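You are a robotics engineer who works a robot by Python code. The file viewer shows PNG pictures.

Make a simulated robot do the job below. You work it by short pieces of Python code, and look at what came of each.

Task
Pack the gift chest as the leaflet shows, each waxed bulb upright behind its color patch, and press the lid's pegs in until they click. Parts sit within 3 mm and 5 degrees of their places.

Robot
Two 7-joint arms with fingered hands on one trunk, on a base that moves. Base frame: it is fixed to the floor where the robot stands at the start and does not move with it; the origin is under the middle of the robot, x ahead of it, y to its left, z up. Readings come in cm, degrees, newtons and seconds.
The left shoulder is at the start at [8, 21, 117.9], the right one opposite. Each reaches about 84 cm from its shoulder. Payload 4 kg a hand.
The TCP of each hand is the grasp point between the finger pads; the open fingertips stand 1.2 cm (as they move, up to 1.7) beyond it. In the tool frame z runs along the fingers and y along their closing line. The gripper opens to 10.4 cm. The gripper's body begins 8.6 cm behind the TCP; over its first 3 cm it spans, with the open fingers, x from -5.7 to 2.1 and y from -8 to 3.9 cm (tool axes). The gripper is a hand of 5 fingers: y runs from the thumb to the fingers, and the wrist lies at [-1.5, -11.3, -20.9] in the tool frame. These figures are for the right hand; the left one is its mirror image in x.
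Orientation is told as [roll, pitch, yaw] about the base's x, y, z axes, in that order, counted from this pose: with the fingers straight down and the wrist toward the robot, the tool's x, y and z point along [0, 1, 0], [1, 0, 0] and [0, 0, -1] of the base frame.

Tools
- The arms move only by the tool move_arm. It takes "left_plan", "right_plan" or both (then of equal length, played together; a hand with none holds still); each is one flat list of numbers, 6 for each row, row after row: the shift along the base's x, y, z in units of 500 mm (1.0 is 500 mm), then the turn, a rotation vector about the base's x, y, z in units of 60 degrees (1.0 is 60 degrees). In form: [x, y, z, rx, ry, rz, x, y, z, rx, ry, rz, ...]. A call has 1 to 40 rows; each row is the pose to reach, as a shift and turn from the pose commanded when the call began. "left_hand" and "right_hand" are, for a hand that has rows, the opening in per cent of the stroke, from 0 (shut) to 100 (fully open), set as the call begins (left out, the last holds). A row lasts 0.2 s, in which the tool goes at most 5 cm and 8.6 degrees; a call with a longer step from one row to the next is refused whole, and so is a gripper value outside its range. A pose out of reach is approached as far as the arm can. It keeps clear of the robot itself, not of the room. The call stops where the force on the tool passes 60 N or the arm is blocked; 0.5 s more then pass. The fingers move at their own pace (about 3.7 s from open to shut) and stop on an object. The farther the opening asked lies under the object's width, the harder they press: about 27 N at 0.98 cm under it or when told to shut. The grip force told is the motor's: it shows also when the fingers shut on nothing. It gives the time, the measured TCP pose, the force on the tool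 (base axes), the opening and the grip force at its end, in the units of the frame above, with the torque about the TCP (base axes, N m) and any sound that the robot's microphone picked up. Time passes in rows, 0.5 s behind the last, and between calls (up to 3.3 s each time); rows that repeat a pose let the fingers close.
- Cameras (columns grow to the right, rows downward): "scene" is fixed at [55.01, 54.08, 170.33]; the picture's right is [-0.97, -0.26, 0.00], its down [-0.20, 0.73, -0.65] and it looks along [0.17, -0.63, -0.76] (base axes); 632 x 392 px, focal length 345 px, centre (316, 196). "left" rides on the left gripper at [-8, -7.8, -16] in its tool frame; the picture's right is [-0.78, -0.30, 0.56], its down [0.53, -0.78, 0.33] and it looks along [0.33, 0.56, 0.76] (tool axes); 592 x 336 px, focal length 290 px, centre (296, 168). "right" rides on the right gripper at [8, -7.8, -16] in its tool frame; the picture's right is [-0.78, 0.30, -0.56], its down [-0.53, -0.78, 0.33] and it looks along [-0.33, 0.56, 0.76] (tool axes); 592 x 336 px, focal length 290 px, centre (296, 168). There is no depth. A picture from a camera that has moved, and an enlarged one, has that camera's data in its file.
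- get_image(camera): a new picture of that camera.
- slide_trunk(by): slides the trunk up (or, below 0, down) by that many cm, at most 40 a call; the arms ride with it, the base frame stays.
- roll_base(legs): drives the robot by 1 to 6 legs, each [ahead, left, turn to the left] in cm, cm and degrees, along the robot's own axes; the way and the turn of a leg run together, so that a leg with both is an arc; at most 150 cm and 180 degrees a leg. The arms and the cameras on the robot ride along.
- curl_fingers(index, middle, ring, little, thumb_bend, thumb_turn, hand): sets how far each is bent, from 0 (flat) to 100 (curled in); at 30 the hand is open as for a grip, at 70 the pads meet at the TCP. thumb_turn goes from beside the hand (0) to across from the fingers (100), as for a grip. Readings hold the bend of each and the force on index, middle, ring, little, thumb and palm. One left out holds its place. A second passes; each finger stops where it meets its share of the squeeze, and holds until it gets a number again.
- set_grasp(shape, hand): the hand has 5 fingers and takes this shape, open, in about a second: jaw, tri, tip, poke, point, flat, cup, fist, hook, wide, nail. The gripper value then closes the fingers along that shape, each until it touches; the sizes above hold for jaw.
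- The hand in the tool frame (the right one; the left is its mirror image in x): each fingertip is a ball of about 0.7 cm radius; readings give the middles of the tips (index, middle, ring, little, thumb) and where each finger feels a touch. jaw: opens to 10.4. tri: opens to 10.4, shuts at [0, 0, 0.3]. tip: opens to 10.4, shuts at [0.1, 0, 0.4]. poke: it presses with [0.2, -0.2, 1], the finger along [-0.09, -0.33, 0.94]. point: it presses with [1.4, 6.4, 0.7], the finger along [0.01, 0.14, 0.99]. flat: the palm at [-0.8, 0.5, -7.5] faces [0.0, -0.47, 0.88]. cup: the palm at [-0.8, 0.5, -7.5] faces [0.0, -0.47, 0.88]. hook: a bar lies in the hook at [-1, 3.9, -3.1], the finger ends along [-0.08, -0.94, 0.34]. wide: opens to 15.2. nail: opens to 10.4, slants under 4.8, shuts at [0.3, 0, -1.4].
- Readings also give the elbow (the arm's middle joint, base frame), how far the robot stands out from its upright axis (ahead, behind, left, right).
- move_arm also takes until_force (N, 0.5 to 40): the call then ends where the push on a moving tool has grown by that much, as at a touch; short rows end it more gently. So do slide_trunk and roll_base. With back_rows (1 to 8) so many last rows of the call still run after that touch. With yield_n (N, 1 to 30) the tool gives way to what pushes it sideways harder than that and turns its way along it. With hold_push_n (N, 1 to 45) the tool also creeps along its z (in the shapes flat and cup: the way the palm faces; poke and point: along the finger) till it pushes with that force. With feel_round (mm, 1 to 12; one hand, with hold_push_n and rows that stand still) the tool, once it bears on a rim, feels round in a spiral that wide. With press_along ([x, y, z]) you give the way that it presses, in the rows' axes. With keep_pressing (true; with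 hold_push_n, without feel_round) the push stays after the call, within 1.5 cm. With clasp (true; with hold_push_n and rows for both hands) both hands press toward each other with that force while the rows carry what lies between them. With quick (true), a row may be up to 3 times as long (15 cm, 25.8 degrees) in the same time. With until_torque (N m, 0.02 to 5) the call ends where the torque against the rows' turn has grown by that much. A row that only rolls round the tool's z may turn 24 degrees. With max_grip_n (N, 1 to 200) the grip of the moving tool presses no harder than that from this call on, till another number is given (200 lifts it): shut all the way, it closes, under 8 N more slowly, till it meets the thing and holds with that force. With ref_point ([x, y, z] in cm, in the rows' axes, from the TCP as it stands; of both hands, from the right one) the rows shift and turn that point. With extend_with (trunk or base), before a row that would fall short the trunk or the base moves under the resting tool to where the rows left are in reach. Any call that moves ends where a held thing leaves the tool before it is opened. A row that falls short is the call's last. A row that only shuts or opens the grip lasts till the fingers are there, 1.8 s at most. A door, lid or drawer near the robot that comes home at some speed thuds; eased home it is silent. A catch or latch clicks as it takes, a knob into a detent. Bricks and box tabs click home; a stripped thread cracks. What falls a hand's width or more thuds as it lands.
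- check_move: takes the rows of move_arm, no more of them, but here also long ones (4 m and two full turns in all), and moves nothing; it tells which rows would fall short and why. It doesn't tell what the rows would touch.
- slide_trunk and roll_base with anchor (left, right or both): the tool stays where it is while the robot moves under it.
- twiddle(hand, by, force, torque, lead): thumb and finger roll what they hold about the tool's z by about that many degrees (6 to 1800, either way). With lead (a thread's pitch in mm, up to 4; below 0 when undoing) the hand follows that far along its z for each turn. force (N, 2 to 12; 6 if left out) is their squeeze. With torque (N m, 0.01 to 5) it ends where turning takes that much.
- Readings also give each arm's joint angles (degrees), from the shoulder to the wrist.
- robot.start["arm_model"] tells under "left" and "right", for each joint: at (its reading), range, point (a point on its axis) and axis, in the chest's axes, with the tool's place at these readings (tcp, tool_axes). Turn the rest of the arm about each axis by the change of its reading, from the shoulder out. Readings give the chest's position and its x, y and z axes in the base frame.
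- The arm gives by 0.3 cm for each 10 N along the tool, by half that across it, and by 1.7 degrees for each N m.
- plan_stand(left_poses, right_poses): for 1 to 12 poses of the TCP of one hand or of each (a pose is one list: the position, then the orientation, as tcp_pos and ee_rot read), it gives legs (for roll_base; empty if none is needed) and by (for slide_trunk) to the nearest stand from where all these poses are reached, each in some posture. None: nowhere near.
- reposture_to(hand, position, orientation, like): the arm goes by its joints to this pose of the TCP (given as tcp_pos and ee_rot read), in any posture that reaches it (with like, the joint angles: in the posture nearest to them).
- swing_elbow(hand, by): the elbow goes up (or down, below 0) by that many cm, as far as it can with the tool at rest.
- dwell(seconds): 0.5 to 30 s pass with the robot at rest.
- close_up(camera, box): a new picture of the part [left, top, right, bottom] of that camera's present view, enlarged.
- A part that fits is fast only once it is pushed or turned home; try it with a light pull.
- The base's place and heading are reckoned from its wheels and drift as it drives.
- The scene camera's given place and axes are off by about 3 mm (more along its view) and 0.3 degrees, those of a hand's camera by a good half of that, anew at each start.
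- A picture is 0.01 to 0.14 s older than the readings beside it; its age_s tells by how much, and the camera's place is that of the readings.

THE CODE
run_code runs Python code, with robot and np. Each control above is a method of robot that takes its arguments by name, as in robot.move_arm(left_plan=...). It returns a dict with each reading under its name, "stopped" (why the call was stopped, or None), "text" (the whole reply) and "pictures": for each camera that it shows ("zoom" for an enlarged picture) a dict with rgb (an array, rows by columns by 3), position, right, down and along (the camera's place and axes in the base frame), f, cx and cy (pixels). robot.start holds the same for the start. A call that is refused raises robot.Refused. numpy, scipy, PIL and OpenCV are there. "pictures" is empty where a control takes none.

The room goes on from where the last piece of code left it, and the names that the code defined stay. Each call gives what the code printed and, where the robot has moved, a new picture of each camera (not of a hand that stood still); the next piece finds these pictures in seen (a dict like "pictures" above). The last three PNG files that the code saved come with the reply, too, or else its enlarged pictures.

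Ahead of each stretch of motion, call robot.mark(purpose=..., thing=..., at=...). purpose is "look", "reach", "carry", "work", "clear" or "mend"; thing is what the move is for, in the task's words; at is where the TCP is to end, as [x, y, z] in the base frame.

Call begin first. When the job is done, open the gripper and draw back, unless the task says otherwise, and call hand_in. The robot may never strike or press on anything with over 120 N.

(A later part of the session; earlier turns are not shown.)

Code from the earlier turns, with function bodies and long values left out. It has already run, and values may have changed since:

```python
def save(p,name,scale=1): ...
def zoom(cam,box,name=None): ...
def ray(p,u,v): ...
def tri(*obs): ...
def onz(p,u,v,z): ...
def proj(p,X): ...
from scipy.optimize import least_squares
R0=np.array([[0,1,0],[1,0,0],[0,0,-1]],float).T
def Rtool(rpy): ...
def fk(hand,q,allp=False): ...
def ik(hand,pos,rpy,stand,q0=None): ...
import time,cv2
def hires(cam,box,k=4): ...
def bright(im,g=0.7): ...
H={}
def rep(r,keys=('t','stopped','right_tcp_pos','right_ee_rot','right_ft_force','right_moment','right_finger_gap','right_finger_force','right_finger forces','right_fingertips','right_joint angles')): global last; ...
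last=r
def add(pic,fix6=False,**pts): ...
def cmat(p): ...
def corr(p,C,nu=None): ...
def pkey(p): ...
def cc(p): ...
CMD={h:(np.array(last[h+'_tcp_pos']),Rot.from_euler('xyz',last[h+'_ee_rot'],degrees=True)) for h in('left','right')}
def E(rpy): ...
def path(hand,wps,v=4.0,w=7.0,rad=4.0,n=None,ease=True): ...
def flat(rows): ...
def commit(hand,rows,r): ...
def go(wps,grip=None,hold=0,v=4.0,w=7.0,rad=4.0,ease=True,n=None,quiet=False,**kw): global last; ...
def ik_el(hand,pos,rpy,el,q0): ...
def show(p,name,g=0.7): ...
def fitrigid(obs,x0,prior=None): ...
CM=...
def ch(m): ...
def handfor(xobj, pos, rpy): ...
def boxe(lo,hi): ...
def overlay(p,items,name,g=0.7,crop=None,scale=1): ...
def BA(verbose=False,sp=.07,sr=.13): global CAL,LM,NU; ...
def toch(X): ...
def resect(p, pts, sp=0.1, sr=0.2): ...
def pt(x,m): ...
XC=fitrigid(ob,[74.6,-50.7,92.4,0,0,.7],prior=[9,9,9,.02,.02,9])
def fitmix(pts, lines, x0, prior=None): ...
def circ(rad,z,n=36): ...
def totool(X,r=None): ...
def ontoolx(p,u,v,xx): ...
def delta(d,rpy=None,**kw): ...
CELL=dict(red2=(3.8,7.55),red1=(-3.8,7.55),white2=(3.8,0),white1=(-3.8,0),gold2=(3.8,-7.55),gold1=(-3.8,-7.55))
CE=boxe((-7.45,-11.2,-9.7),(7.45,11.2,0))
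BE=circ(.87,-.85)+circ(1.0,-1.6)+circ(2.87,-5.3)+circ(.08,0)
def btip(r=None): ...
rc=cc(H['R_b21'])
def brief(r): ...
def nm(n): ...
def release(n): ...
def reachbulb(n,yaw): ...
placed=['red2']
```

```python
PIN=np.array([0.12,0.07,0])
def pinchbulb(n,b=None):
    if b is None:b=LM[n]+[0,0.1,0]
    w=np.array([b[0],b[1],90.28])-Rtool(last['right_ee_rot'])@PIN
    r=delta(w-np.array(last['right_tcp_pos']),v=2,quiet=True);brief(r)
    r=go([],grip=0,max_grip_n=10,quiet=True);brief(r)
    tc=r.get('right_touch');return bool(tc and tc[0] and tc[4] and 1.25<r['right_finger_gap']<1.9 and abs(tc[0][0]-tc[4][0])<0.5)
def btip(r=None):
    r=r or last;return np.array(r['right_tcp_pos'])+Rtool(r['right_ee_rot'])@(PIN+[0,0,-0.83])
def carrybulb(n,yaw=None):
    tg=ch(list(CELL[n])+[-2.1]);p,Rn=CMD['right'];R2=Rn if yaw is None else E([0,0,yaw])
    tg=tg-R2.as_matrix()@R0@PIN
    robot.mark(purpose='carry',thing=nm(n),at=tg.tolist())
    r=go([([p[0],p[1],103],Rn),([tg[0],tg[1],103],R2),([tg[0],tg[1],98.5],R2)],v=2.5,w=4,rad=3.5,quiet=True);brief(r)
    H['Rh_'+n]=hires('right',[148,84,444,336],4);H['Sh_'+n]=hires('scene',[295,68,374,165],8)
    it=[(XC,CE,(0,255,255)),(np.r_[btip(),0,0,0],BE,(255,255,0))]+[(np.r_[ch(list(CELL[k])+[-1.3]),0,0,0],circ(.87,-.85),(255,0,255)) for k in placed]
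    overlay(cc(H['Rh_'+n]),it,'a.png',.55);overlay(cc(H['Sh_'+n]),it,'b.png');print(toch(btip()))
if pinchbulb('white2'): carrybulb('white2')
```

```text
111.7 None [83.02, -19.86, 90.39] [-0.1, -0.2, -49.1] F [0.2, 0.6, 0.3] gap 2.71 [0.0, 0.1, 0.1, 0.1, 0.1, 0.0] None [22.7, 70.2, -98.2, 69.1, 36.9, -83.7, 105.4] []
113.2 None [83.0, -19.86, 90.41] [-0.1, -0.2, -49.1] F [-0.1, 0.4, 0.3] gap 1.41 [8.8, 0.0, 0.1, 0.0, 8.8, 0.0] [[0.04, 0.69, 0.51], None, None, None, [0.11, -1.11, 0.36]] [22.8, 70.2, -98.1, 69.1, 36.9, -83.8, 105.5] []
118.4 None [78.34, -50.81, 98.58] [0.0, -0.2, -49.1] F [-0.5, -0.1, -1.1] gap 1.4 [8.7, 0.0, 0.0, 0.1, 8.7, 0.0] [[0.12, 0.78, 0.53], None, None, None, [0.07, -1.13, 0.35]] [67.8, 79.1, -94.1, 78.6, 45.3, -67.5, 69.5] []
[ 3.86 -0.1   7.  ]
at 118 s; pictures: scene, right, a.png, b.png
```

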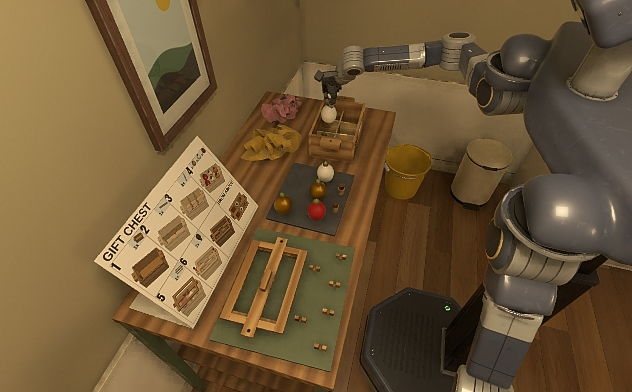

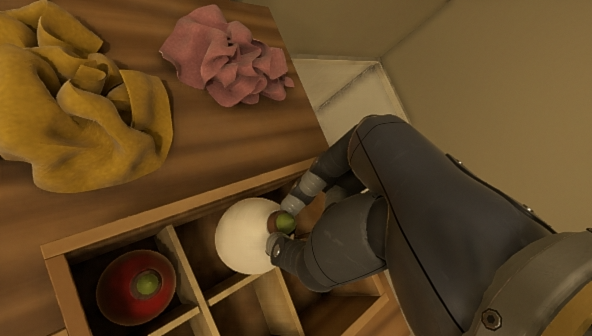

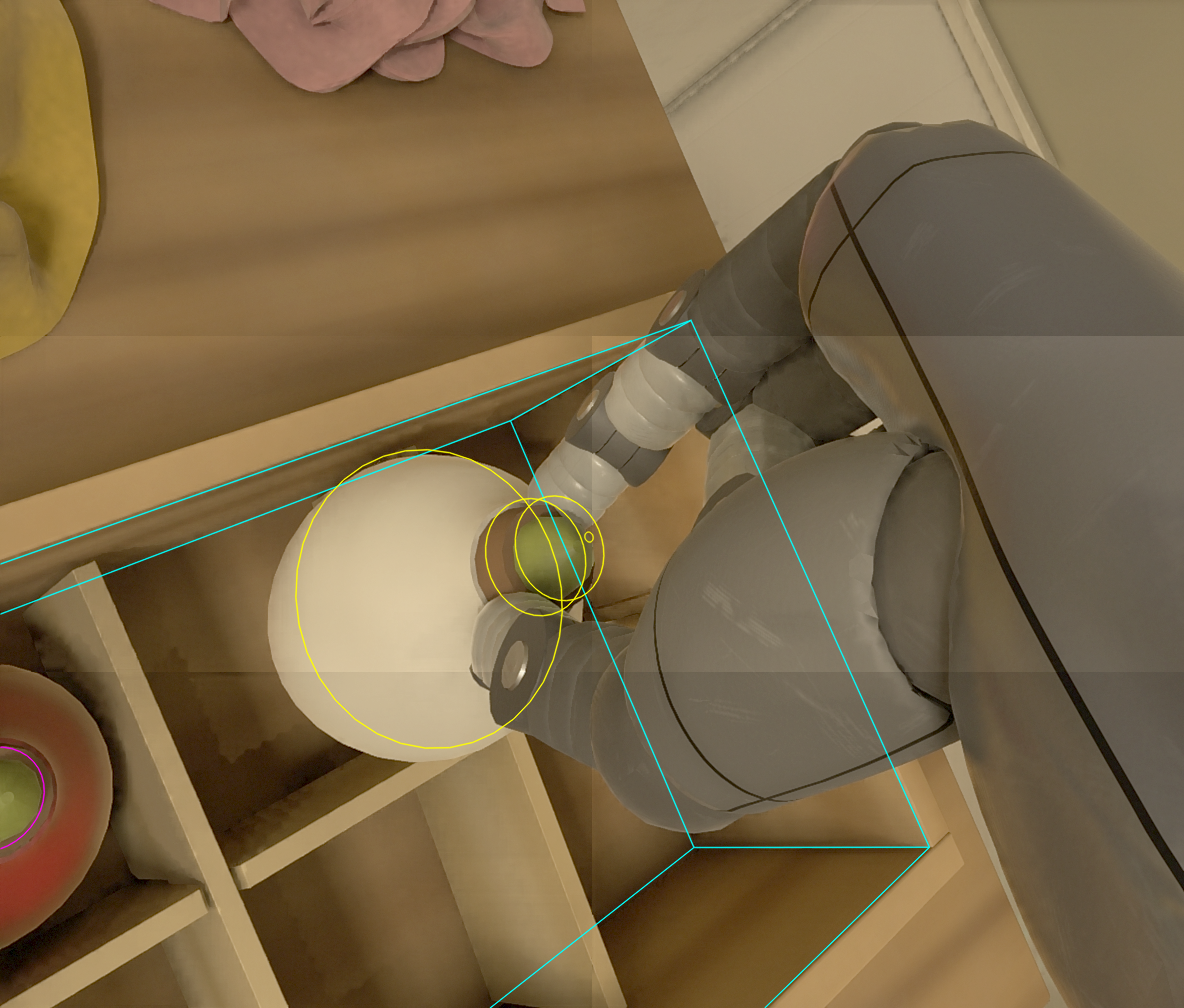

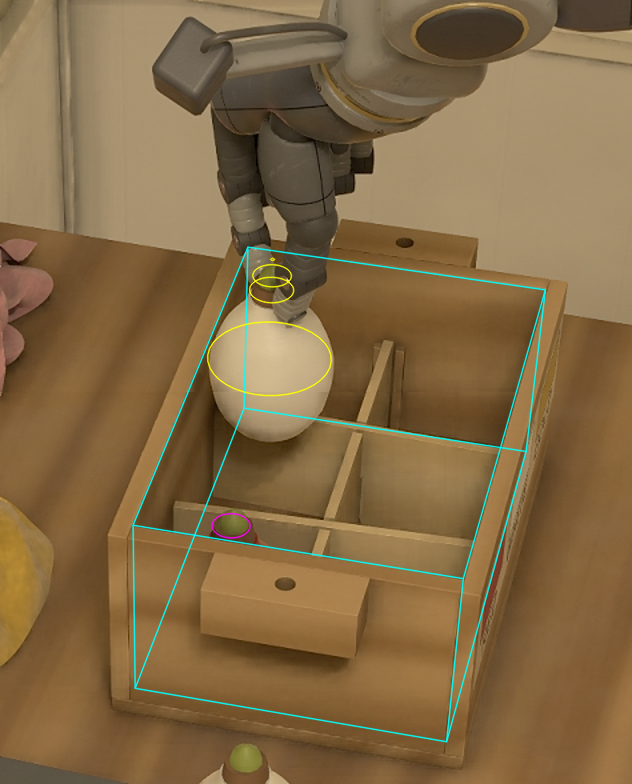

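```python
from scipy.ndimage import map_coordinates,gaussian_filter
from scipy.interpolate import PchipInterpolator,CubicSpline
PZ=np.array([-8.55,-7.8,-6.8,-5.5,-4.2,-3.0,-1.6]);PR=np.array([1.3,2.05,2.63,2.9,2.72,2.15,1.05])
def bpts(pr=None):
    z=np.linspace(PZ[0],PZ[-1],40);rr=CubicSpline(PZ,PR if pr is None else pr)(z);a=np.linspace(0,2*np.pi,120,endpoint=False)
    return np.stack([np.outer(rr,np.cos(a)),np.outer(rr,np.sin(a)),np.repeat(z[:,None],120,1)],-1).reshape(-1,3)
def dirs(a): a=np.radians(a);return np.stack([np.cos(a),-np.sin(a)],1)
def edges_at(p,P,N,w):
    im=gaussian_filter(np.sqrt(p['rgb'].astype(float)),(1,1,0));s=np.arange(-w,w+.01,.5);out=[]
    for q,n in zip(P,N):
        T=np.array([-n[1],n[0]]);G=q+s[:,None,None]*n+np.arange(-2,3)[None,:,None]*T
        v=np.stack([map_coordinates(im[...,c],[G[...,1]-.5,G[...,0]-.5],order=1).mean(1) for c in range(3)],1)
        g=np.linalg.norm(np.gradient(v,axis=0),axis=1);out.append(q+s[np.argmax(g)]*n)
    return np.array(out)
def silobs(p,X,ang,w):
    U=proj(p,X);N=dirs(ang);P=U[np.argmax(U@N.T,0)];return edges_at(p,P,N,w),N
data=[(cc(H['R_white2']),LM['white2']+[0,.1,0],np.arange(60,300,8)),(cc(H['S_bulbs0']),LM['red1'],np.arange(150,390,8)),(cc(H['S_bulbs0']),LM['white2'],np.arange(150,390,8)),(cc(H['R_bulbs0']),LM['white1'],np.arange(110,350,8))]
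ob=[silobs(p,bpts()+X,a,10) for p,X,a in data]
def f(v):
    return np.concatenate([(proj(p,bpts(v[:7])+X+np.r_[v[7+2*i:9+2*i],0])@N.T).max(0)-(Eo*N).sum(1) for i,((p,X,a),(Eo,N)) in enumerate(zip(data,ob))]+[(v[:7]-PR)/.2,v[7:]/.03])
s=least_squares(f,np.r_[PR,np.zeros(8)],loss='soft_l1');PR=s.x[:7];print(np.round(s.x,2),np.abs(s.fun).mean())
def fitbulb(views,tip0,w=16):
    x=np.array(tip0,float);B=bpts()
    for ww in(w,5):
        ob=[silobs(p,B+x,a,ww if p['cam']!='scene' else min(ww,7)) for p,a in views]
        s=least_squares(lambda v:np.concatenate([(proj(p,B+v)@N.T).max(0)-(Eo*N).sum(1) for (p,a),(Eo,N) in zip(views,ob)]+[[(v[2]-tip0[2])/.01]]),x,loss='cauchy');x=s.x
    print('bulb',toch(x),'median res',round(float(np.median(np.abs(s.fun))),2));return x
def edgefit(p,segs,w=8,sp=.1,sr=.2):
    # refine a hand picture's pose on known straight edges
    for ww in(w,3):
        q=cc(p);XX=[];EE=[];NN=[]
        for a,b in segs:
            X=a+np.linspace(0,1,14)[:,None]*(b-a);U=proj(q,X);d=U[-1]-U[0];n=np.array([-d[1],d[0]])/np.linalg.norm(d)
            k=(U[:,0]>12)&(U[:,1]>12)&(U[:,0]<p['rgb'].shape[1]-12)&(U[:,1]<p['rgb'].shape[0]-12)
            if k.any():XX.append(X[k]);NN.append(np.tile(n,(k.sum(),1)));EE.append(edges_at(q,U[k],NN[-1],ww))
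        XX,EE,NN=map(np.vstack,(XX,EE,NN))
        s=least_squares(lambda x:np.r_[((proj(corr(p,CAL,x),XX)-EE)*NN).sum(1)/1.5,x/np.array([sp]*3+[sr]*3)],NU.get(pkey(p),np.zeros(6)),loss='cauchy');NU[pkey(p)]=s.x
    print('pose fix',np.round(s.x,2),len(XX),'median res',round(float(np.median(np.abs(s.fun))*1.5),2));return cc(p)
rc=resect(H['Rh_white2'],[(LM['in_fr'],(930,847))]);sc=cc(H['Sh_white2'])
t0=btip()+[0,0,-0.12]
xb=fitbulb([(rc,np.arange(70,285,6))],t0);xs=fitbulb([(sc,np.arange(150,380,8))],t0)
```

```text
[ 1.46  2.27  2.67  2.89  2.64  2.05  1.06 -0.06 -0.07 -0.    0.03 -0.02
  0.03  0.05 -0.09] 0.37889304229011106
resect [-0.03  0.02  0.    0.02  0.05 -0.06] [[0.0, 0.2]]
bulb [3.68 0.12 6.88] median res 0.57
bulb [3.7  0.17 6.88] median res 0.42
at 118 s; pictures: none, as the robot has not moved
```

```python
def lowerbulb(n,xb,zpick):
    d=ch(list(CELL[n])+[0])-xb;p,Rn=CMD['right'];dz=zpick-0.16-last['right_tcp_pos'][2]
    r=go([(p+[d[0],d[1],-1.5],Rn),(p+[d[0],d[1],dz],Rn)],v=0.5,rad=.5,until_force=2.5,quiet=True);brief(r)
    return r['right_tcp_pos'][2]<zpick+0.2
if lowerbulb('white2',(xb+xs)/2,90.4):
    release('white2');placed.append('white2');reachbulb('gold2',-54)
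```

```text
122.8 stopped in row 19 (right hand): the force on the tool changed by as much as was asked; the commanded pose now lies on the row's line, as far along as the tool got [78.42, -50.87, 90.36] [0.0, -0.2, -49.1] F [-0.3, -0.1, -0.7] gap 1.17 [8.8, 0.0, 0.0, 0.0, 8.9, 0.0] [[0.02, 0.89, 0.53], None, None, None, [0.17, -1.05, 0.4]] [65.8, 71.1, -99.8, 71.4, 37.9, -59.1, 73.0] []
124.3 None [78.42, -50.87, 90.37] [0.0, -0.2, -49.1] F [0.5, 0.7, -0.2] gap 2.87 [0.1, 0.0, 0.0, 0.1, 0.1, 0.1] None [65.8, 71.1, -99.8, 71.4, 37.9, -59.1, 73.0] []
129.1 None [83.42, -10.88, 92.99] [0.3, -0.2, -54.1] F [0.3, -0.3, 0.5] gap 2.88 [0.0, 0.0, 0.1, 0.1, 0.0, 0.0] None [6.0, 71.6, -90.6, 59.3, 39.2, -92.7, 110.9] []
at 129 s; pictures: scene, right, a.png, b.png
```

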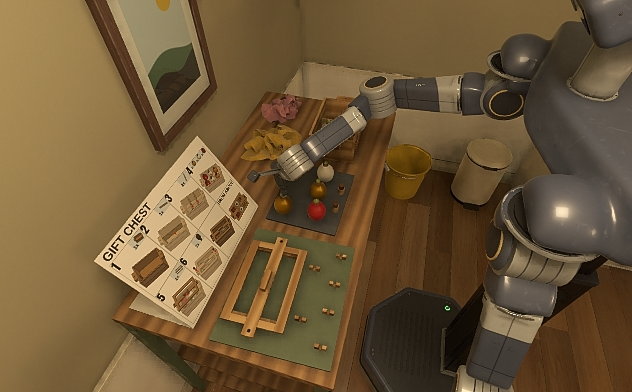

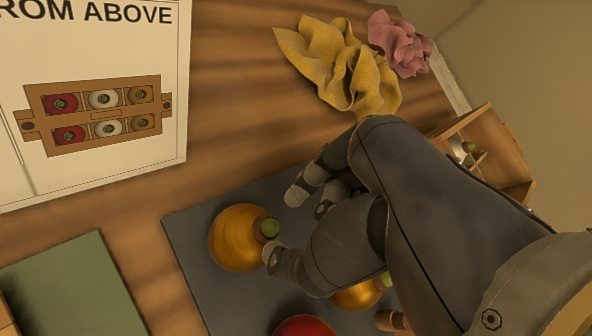

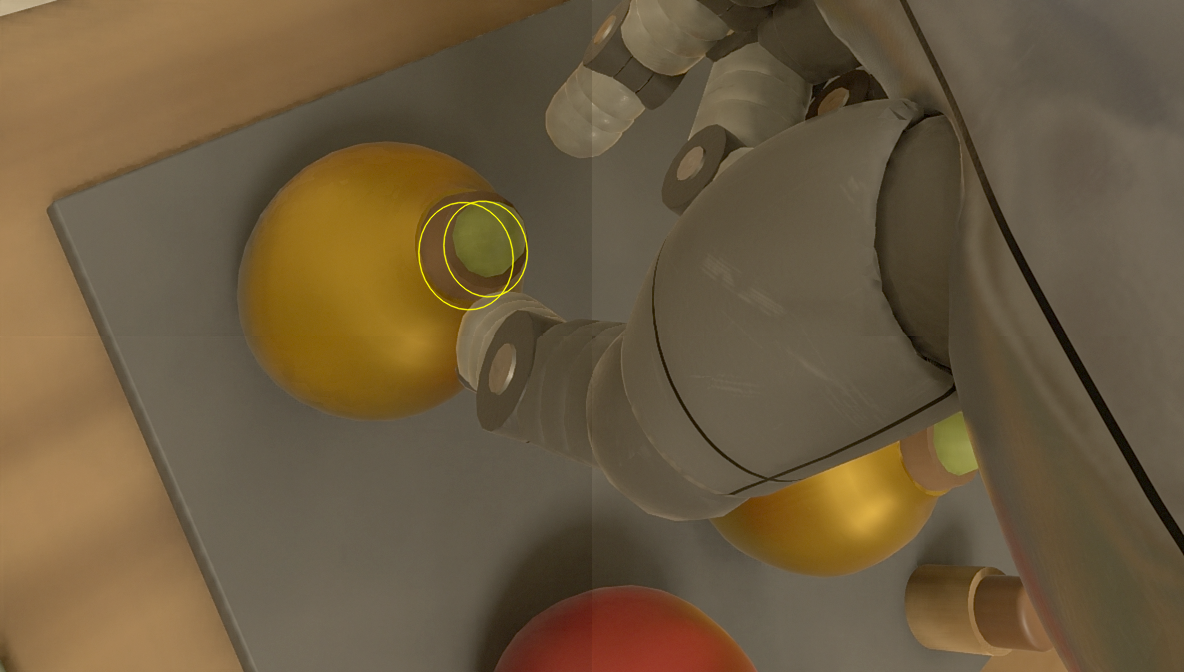

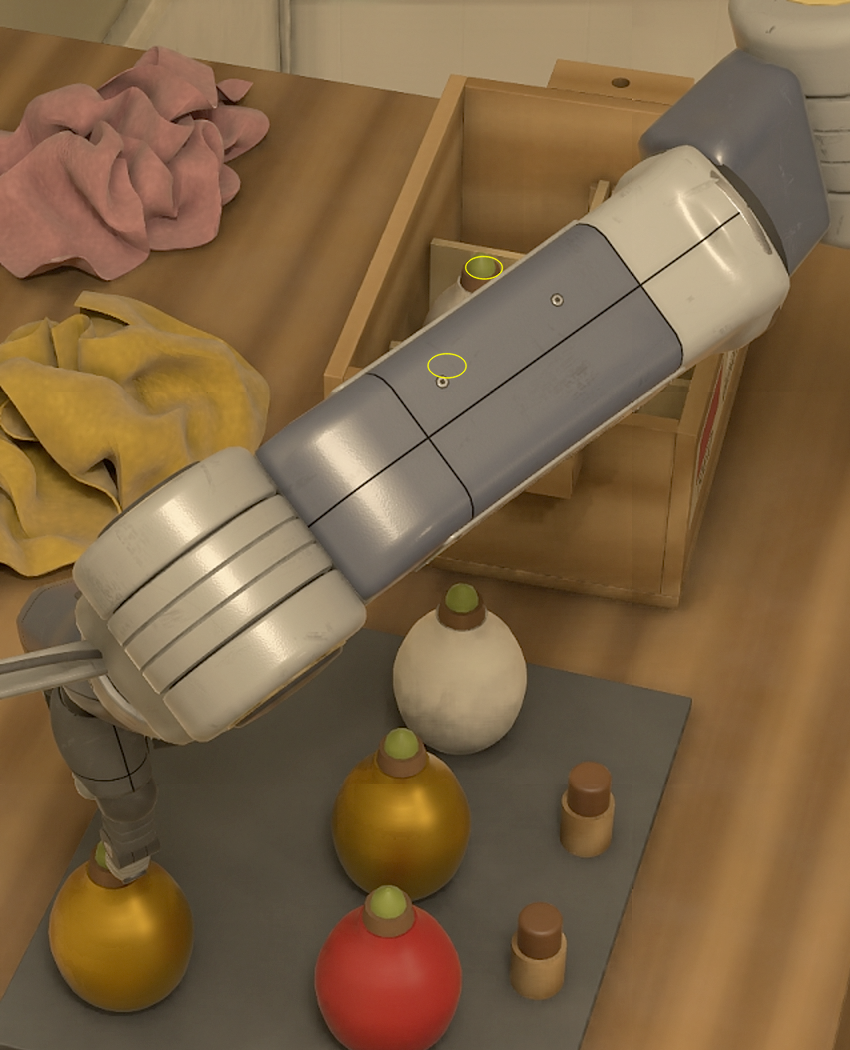

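```python
H['leaf']=hires('right',[0,62,200,165],8);show(H['leaf'],'c.png')
PIN=np.array([0.14,0.02,0])
def pinchbulb(n):
    global zpick
    b=fitbulb([(cc(H['R_'+n]),np.arange(70,290,6))],np.r_[LM[n][:2]+[0,.1],91.1]);print(np.round(b-LM[n],2))
    w=np.array([b[0],b[1],90.2])-Rtool(last['right_ee_rot'])@PIN
    r=delta(w-np.array(last['right_tcp_pos'])+[0.06,0.04,0],v=2,quiet=True);brief(r)
    r=go([],grip=0,max_grip_n=10,quiet=True);brief(r);zpick=r['right_tcp_pos'][2]
    tc=r.get('right_touch');return bool(tc and tc[0] and tc[4] and 1.15<r['right_finger_gap']<1.9 and abs(tc[0][0]-tc[4][0])<0.5)
def measbulb(n):
    t0=btip();t0[2]=last['right_tcp_pos'][2]+91.1-zpick
    xb=fitbulb([(cc(H['Rh_'+n]),np.arange(70,285,6))],t0);xs=fitbulb([(cc(H['Sh_'+n]),np.arange(150,380,8))],t0);return (xb+xs)/2
if pinchbulb('gold2'): carrybulb('gold2');xb=measbulb('gold2')
```

```text
bulb [ 9.5  39.59 -1.31] median res 0.33
[ 0.15  0.01 -0.03]
130.4 None [83.48, -11.16, 89.98] [0.3, -0.2, -54.1] F [0.2, -0.5, 0.1] gap 2.88 [0.0, 0.0, 0.0, 0.0, 0.0, 0.0] None [5.4, 68.7, -91.3, 56.2, 37.3, -89.5, 111.3] []
131.9 None [83.5, -11.16, 90.02] [0.3, -0.2, -54.1] F [-1.0, 0.0, -0.5] gap 1.67 [7.4, 0.1, 0.0, 0.0, 7.6, 0.0] [[0.1, 0.9, 0.35], None, None, None, [0.22, -0.98, 0.44]] [5.4, 68.7, -91.3, 56.2, 37.3, -89.5, 111.2] []
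138.0 None [78.44, -58.41, 98.6] [0.1, -0.5, -53.9] F [-1.1, 0.0, -0.7] gap 1.56 [7.9, 0.0, 0.1, 0.1, 7.9, 0.1] [[0.0, 0.93, 0.47], None, None, None, [0.19, -1.01, 0.45]] [68.4, 77.0, -88.5, 66.2, 45.5, -64.5, 60.4] []
[ 3.84 -7.66  7.02]
bulb [ 3.92 -7.52  7.27] median res 0.61
bulb [ 3.84 -7.44  7.27] median res 0.64
at 138 s; pictures: scene, right, c.png, a.png, b.png
```

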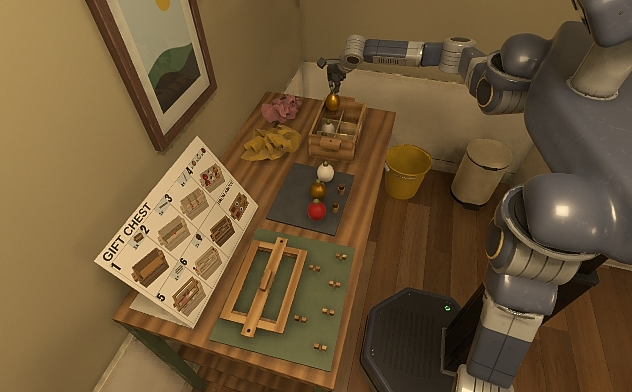

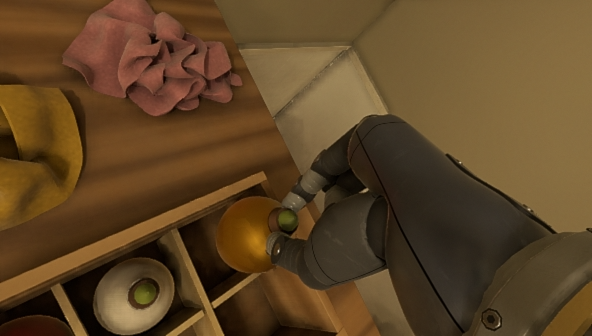

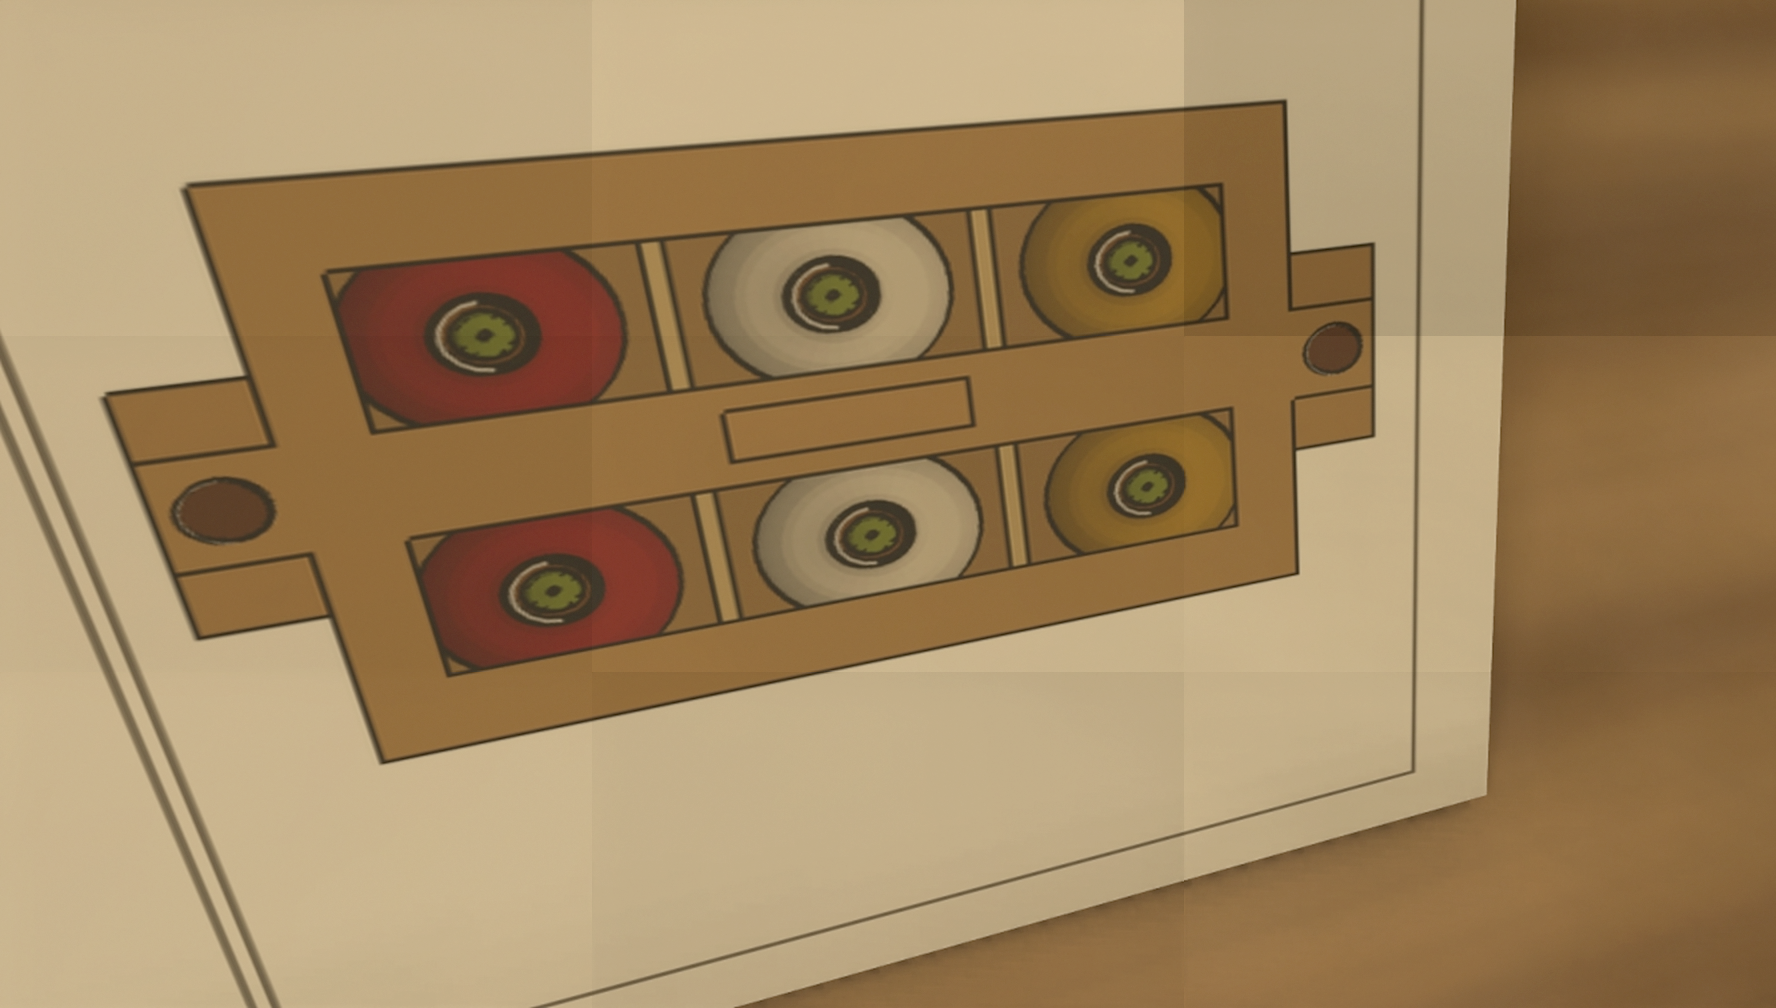

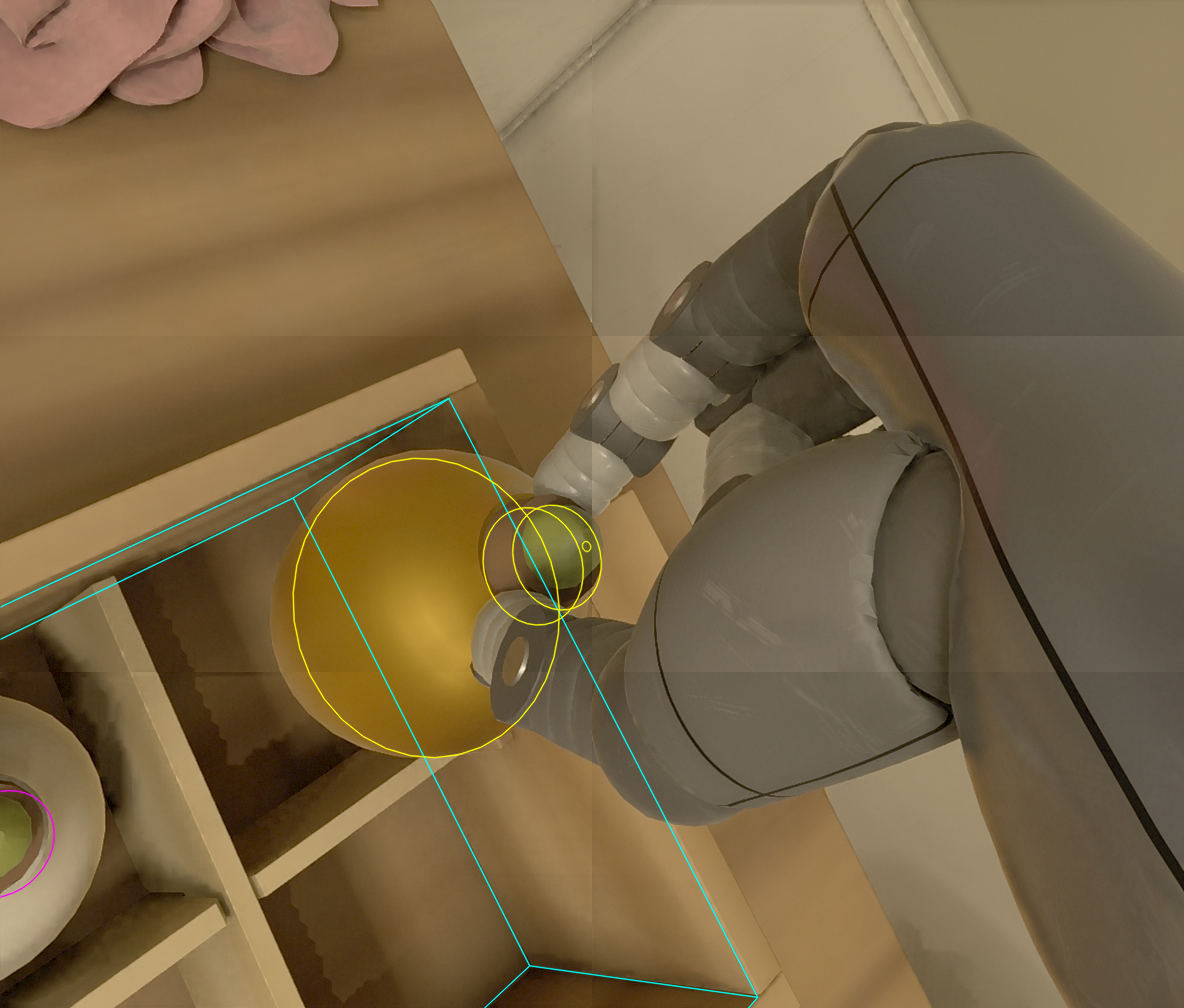

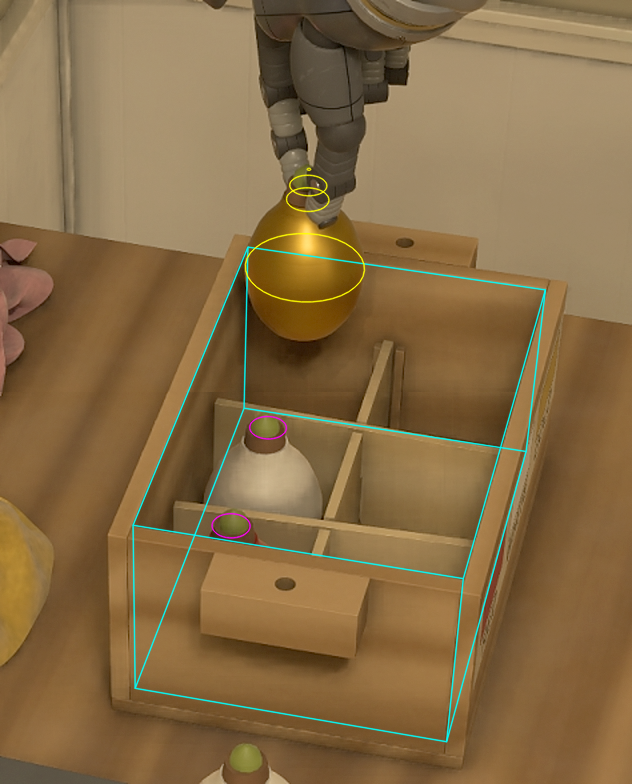

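```python
Hm=cv2.getPerspectiveTransform(np.float32([[186,186],[1286,101],[1298,573],[384,763]]),np.float32([[8.35,12.1],[8.35,-12.1],[-8.35,-12.1],[-8.35,12.1]]))
print(np.round(cv2.perspectiveTransform(np.float32([[[484,335],[833,294],[1131,260],[553,591],[872,535],[1147,487],[224,510],[1333,348],[650,241],[980,209]]]),Hm)[0],2).tolist())
rc=resect(H['Rh_gold2'],[(ch(CM['c_ff']),(461,348)),(ch(CM['in_ff']),(446,394)),(ch(CM['in_fr']),(757,994))]);sc=cc(H['Sh_gold2'])
print('white2 tip',toch(tri((rc,0,835),(sc,265.5,417))[0]))
xb=measbulb('gold2')
```

```text
[[3.859999895095825, 7.590000152587891], [3.880000114440918, 0.009999999776482582], [3.859999895095825, -7.559999942779541], [-3.9000000953674316, 7.590000152587891], [-3.9100000858306885, 0.009999999776482582], [-3.930000066757202, -7.550000190734863], [0.029999999329447746, 13.399999618530273], [-0.009999999776482582, -13.369999885559082], [5.929999828338623, 3.809999942779541], [5.920000076293945, -3.7799999713897705]]
resect [-0.05 -0.01 -0.03  0.02  0.05 -0.03] [[-1.7, -0.7], [2.0, 1.1], [-0.2, -0.1]]
white2 tip [ 3.92  0.06 -1.5 ]
bulb [ 3.85 -7.51  7.27] median res 0.6
bulb [ 3.84 -7.44  7.27] median res 0.64
at 138 s; pictures: none, as the robot has not moved
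```

```python
CELL={k:(np.sign(v[0])*3.87,np.sign(v[1])*7.58) for k,v in CELL.items()}
if lowerbulb('gold2',xb,zpick+0.1):
    release('gold2');placed.append('gold2');reachbulb('gold1',-48)
```

```text
142.6 stopped in row 20 (right hand): the force on the tool changed by as much as was asked; the commanded pose now lies on the row's line, as far along as the tool got [78.36, -58.69, 90.12] [0.1, -0.5, -54.1] F [-0.7, -0.9, 0.4] gap 1.56 [8.1, 0.0, 0.0, 0.0, 8.3, 0.0] [[0.15, 0.89, 0.38], None, None, None, [0.19, -0.97, 0.49]] [66.1, 69.2, -93.5, 58.5, 39.7, -54.8, 63.5] []
144.1 None [78.45, -58.64, 90.16] [0.0, -0.6, -54.1] F [-0.2, 0.8, 1.7] gap 2.62 [0.0, 2.3, 0.0, 0.1, 0.0, 0.0] [None, [-0.95, 3.16, -2.64], None, None, None] [66.1, 69.3, -93.5, 58.6, 39.6, -54.8, 63.6] []
148.1 None [74.25, -19.15, 92.85] [0.1, -0.5, -48.1] F [0.6, 0.2, -0.8] gap 2.63 [0.0, 0.0, 0.1, 0.0, 0.0, 0.0] None [32.2, 64.3, -96.5, 92.8, 28.8, -98.7, 109.7] []
at 148 s; pictures: scene, right, a.png, b.png
```

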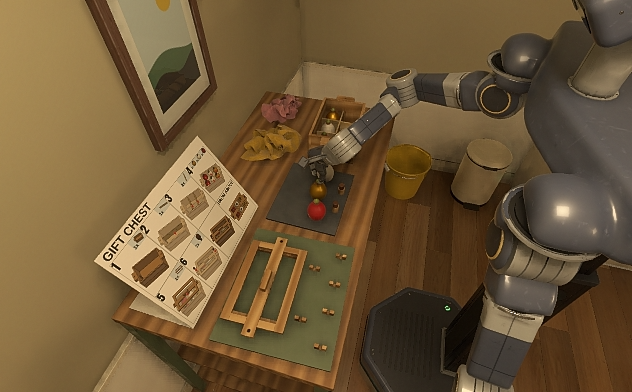

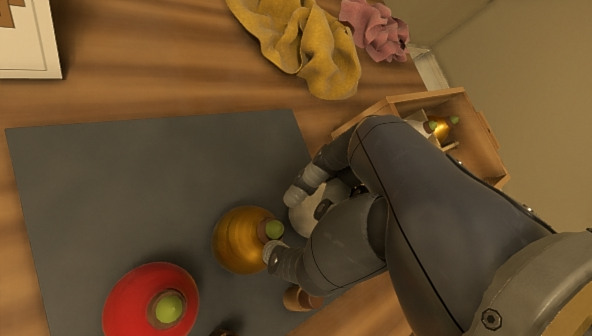

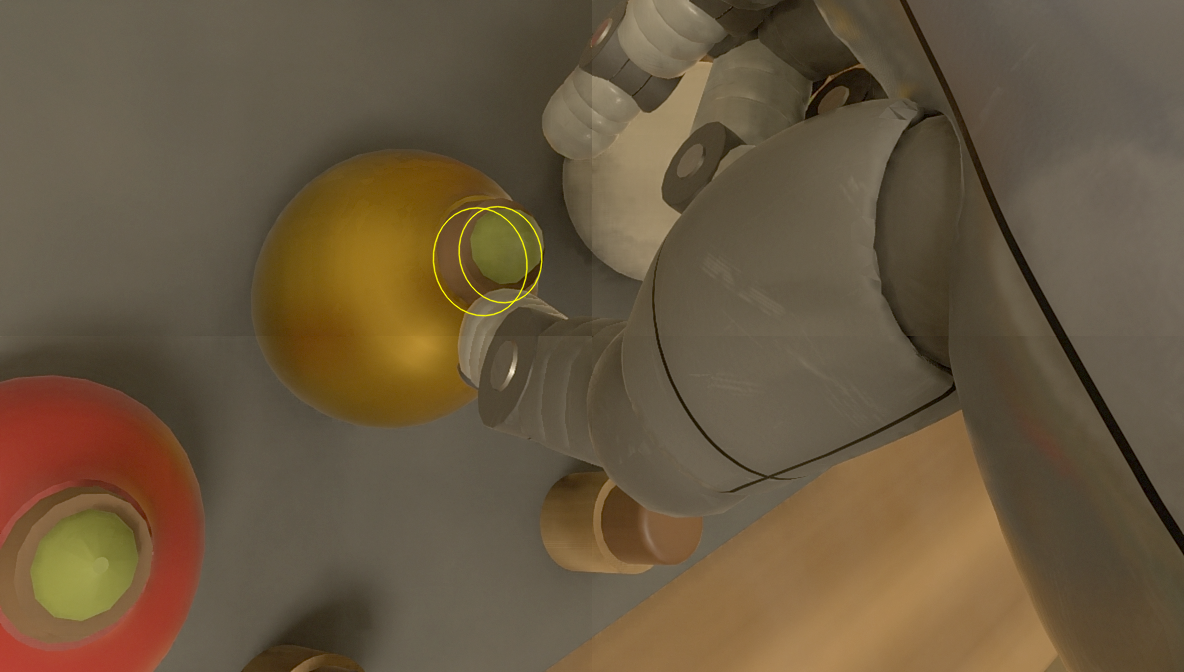

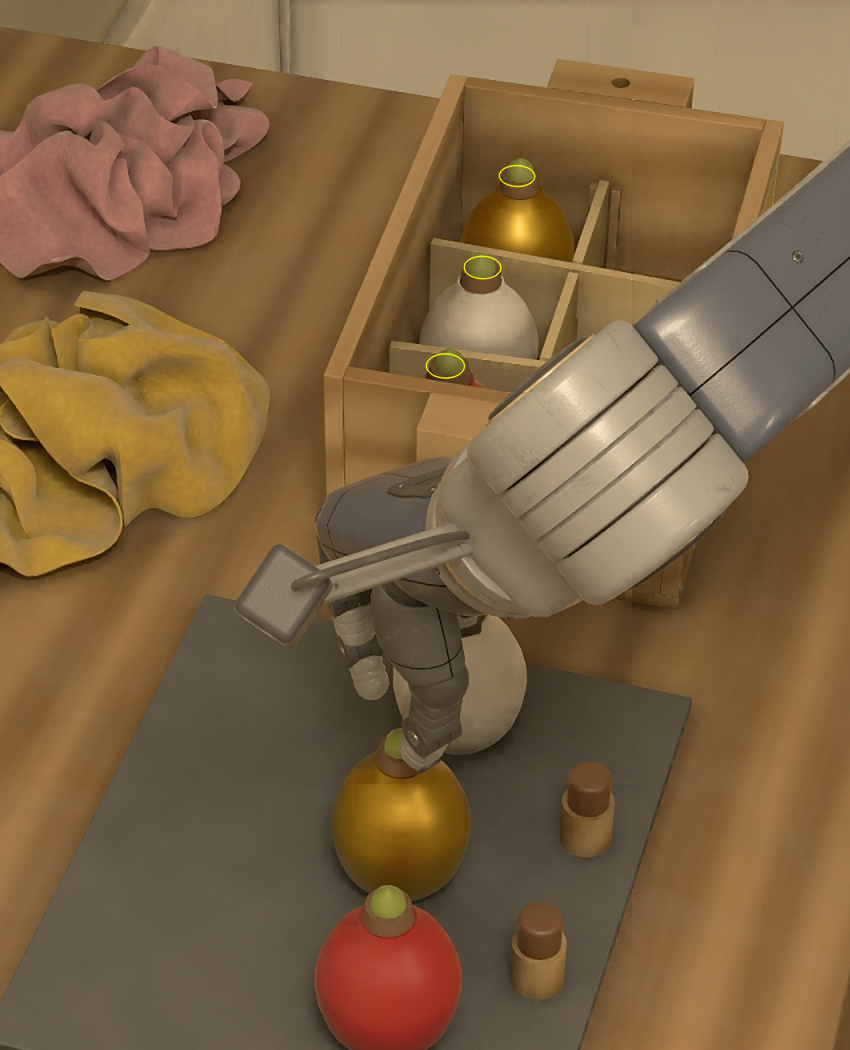

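```python
H['R_v1']=zoom('right',[415,100,489,142]);H['R_v1']['cam']='right'
H['R_v2']=hires('right',[370,78,518,200],8)
H['S_v1']=zoom('scene',[312,100,352,125]);H['S_v1']['cam']='scene'
it=[(XC,CE,(0,255,255))]+[(np.r_[ch(list(CELL[k])+[-1.3]),0,0,0],circ(.87,-.85)+circ(1,-1.6)+circ(.05,0),(255,0,255)) for k in placed]
overlay(cc(H['R_v2']),it,'a.png');overlay(cc(H['S_v1']),it,'b.png',scale=2)
sc=cc(H['S_gold1'])
for z in(91.1,91.2):
    fitbulb([(sc,np.r_[np.arange(0,50,5),np.arange(130,180,5)])],np.r_[ch(list(CELL['gold2'])+[0])[:2],z]);fitbulb([(sc,np.r_[np.arange(0,50,5),np.arange(130,180,5)])],np.r_[ch(list(CELL['white2'])+[0])[:2],z])
```

```text
bulb [ 3.75 -7.68 -1.31] median res 0.88
bulb [ 3.91  0.11 -1.31] median res 0.53
bulb [ 3.71 -7.51 -1.21] median res 1.02
bulb [ 3.88  0.24 -1.21] median res 0.49
at 148 s; pictures: a.png, b.png
```

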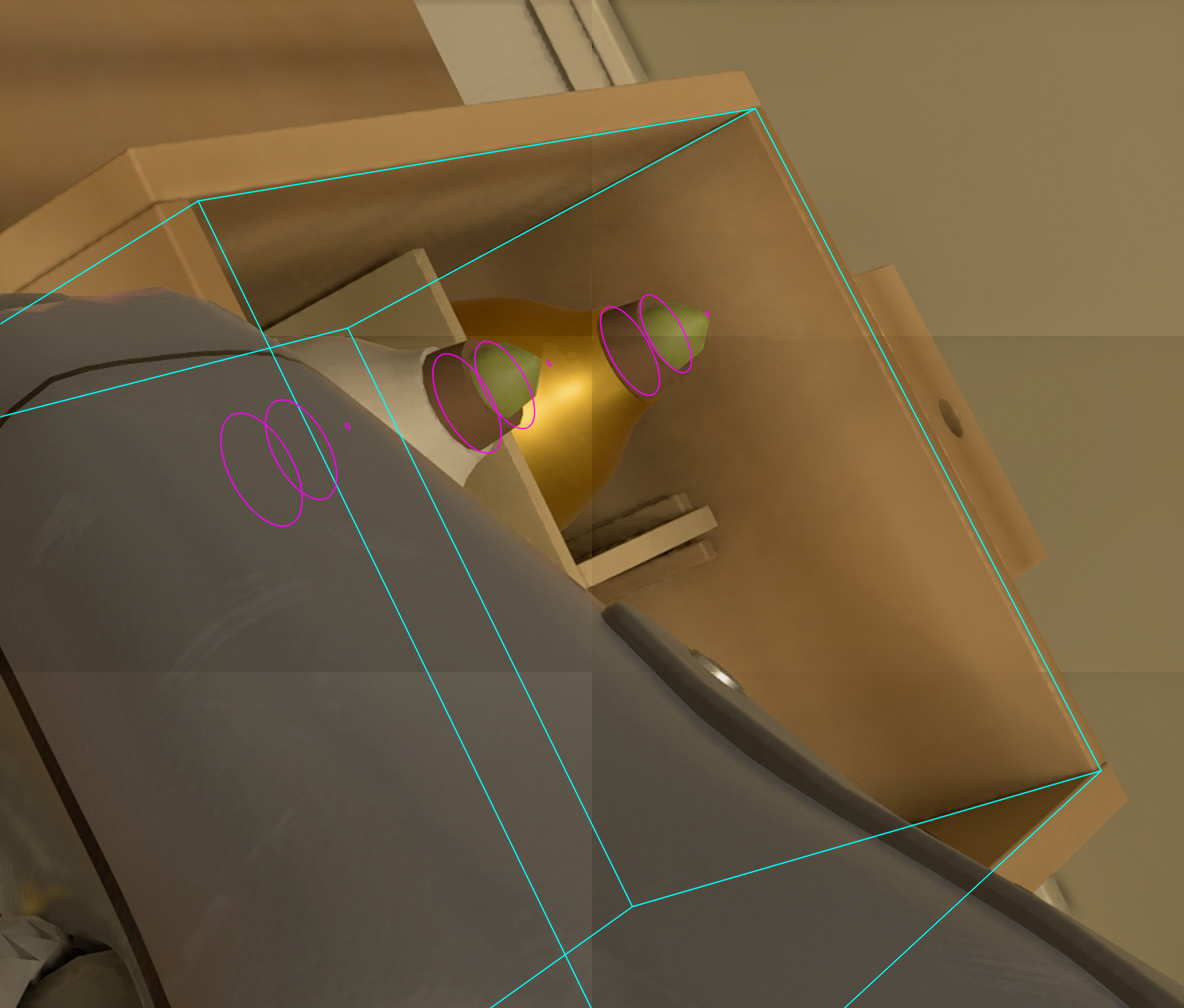

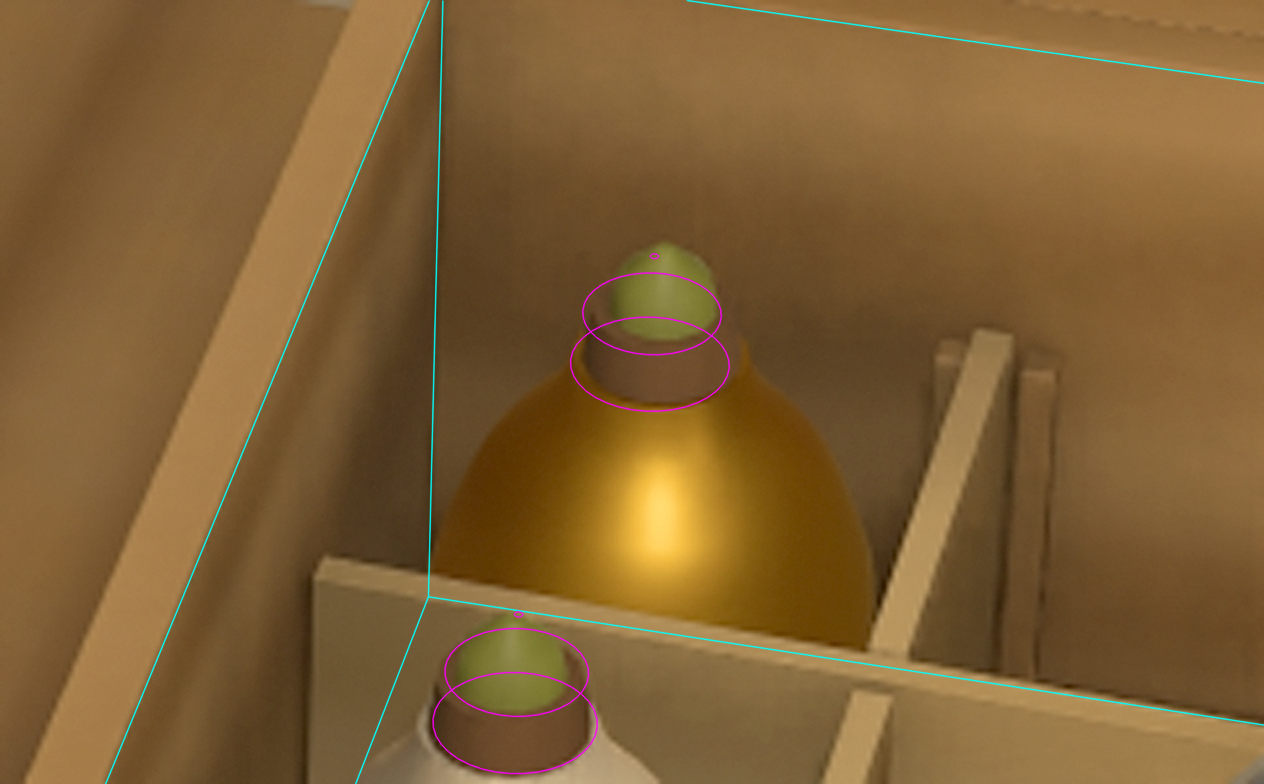

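```python
def pinchbulb(n,z=90.33):
    global zpick
    b=fitbulb([(cc(H['R_'+n]),np.arange(70,290,6))],np.r_[LM[n][:2]+[0,.1],91.1]);print(np.round(b-LM[n],2))
    w=np.array([b[0],b[1],z])-Rtool(last['right_ee_rot'])@PIN
    r=delta(w-np.array(last['right_tcp_pos'])+[0.06,0.04,0],v=2,quiet=True);brief(r)
    r=go([],grip=0,max_grip_n=10,quiet=True);brief(r);zpick=r['right_tcp_pos'][2]
    tc=r.get('right_touch');return bool(tc and tc[0] and tc[4] and 1.15<r['right_finger_gap']<1.9 and abs(tc[0][0]-tc[4][0])<0.5)
PIN=np.array([0.1,0.04,0])
if pinchbulb('gold1',90.3): carrybulb('gold1',-45.5);xb=measbulb('gold1')
```

```text
bulb [ 0.12 31.15 -1.46] median res 0.41
[ 0.11 -0.1  -0.08]
149.1 None [74.41, -19.62, 90.39] [0.1, -0.4, -48.2] F [0.4, -0.2, 0.4] gap 2.63 [0.0, 0.1, 0.0, 0.0, 0.0, 0.0] None [33.0, 62.6, -99.4, 90.6, 27.0, -95.2, 110.8] []
150.4 None [74.39, -19.6, 90.41] [0.2, -0.5, -48.0] F [-0.4, -0.7, 0.4] gap 1.36 [9.7, 0.0, 0.1, 0.1, 9.5, 0.0] [[-0.02, 0.89, 0.49], None, None, None, [0.03, -0.98, 0.42]] [33.0, 62.6, -99.4, 90.6, 27.0, -95.2, 110.8] []
156.3 None [70.71, -58.21, 98.62] [0.1, -0.5, -45.8] F [0.5, 0.0, -1.3] gap 1.16 [9.1, 0.0, 0.1, 0.0, 9.3, 0.1] [[0.03, 0.86, 0.51], None, None, None, [0.02, -0.98, 0.39]] [85.8, 73.8, -89.7, 83.8, 45.5, -62.6, 51.2] []
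[-3.91 -7.38  7.04]
bulb [-3.89 -7.47  6.9 ] median res 0.43
bulb [-3.99 -7.32  6.9 ] median res 0.46
at 156 s; pictures: scene, right, a.png, b.png
```

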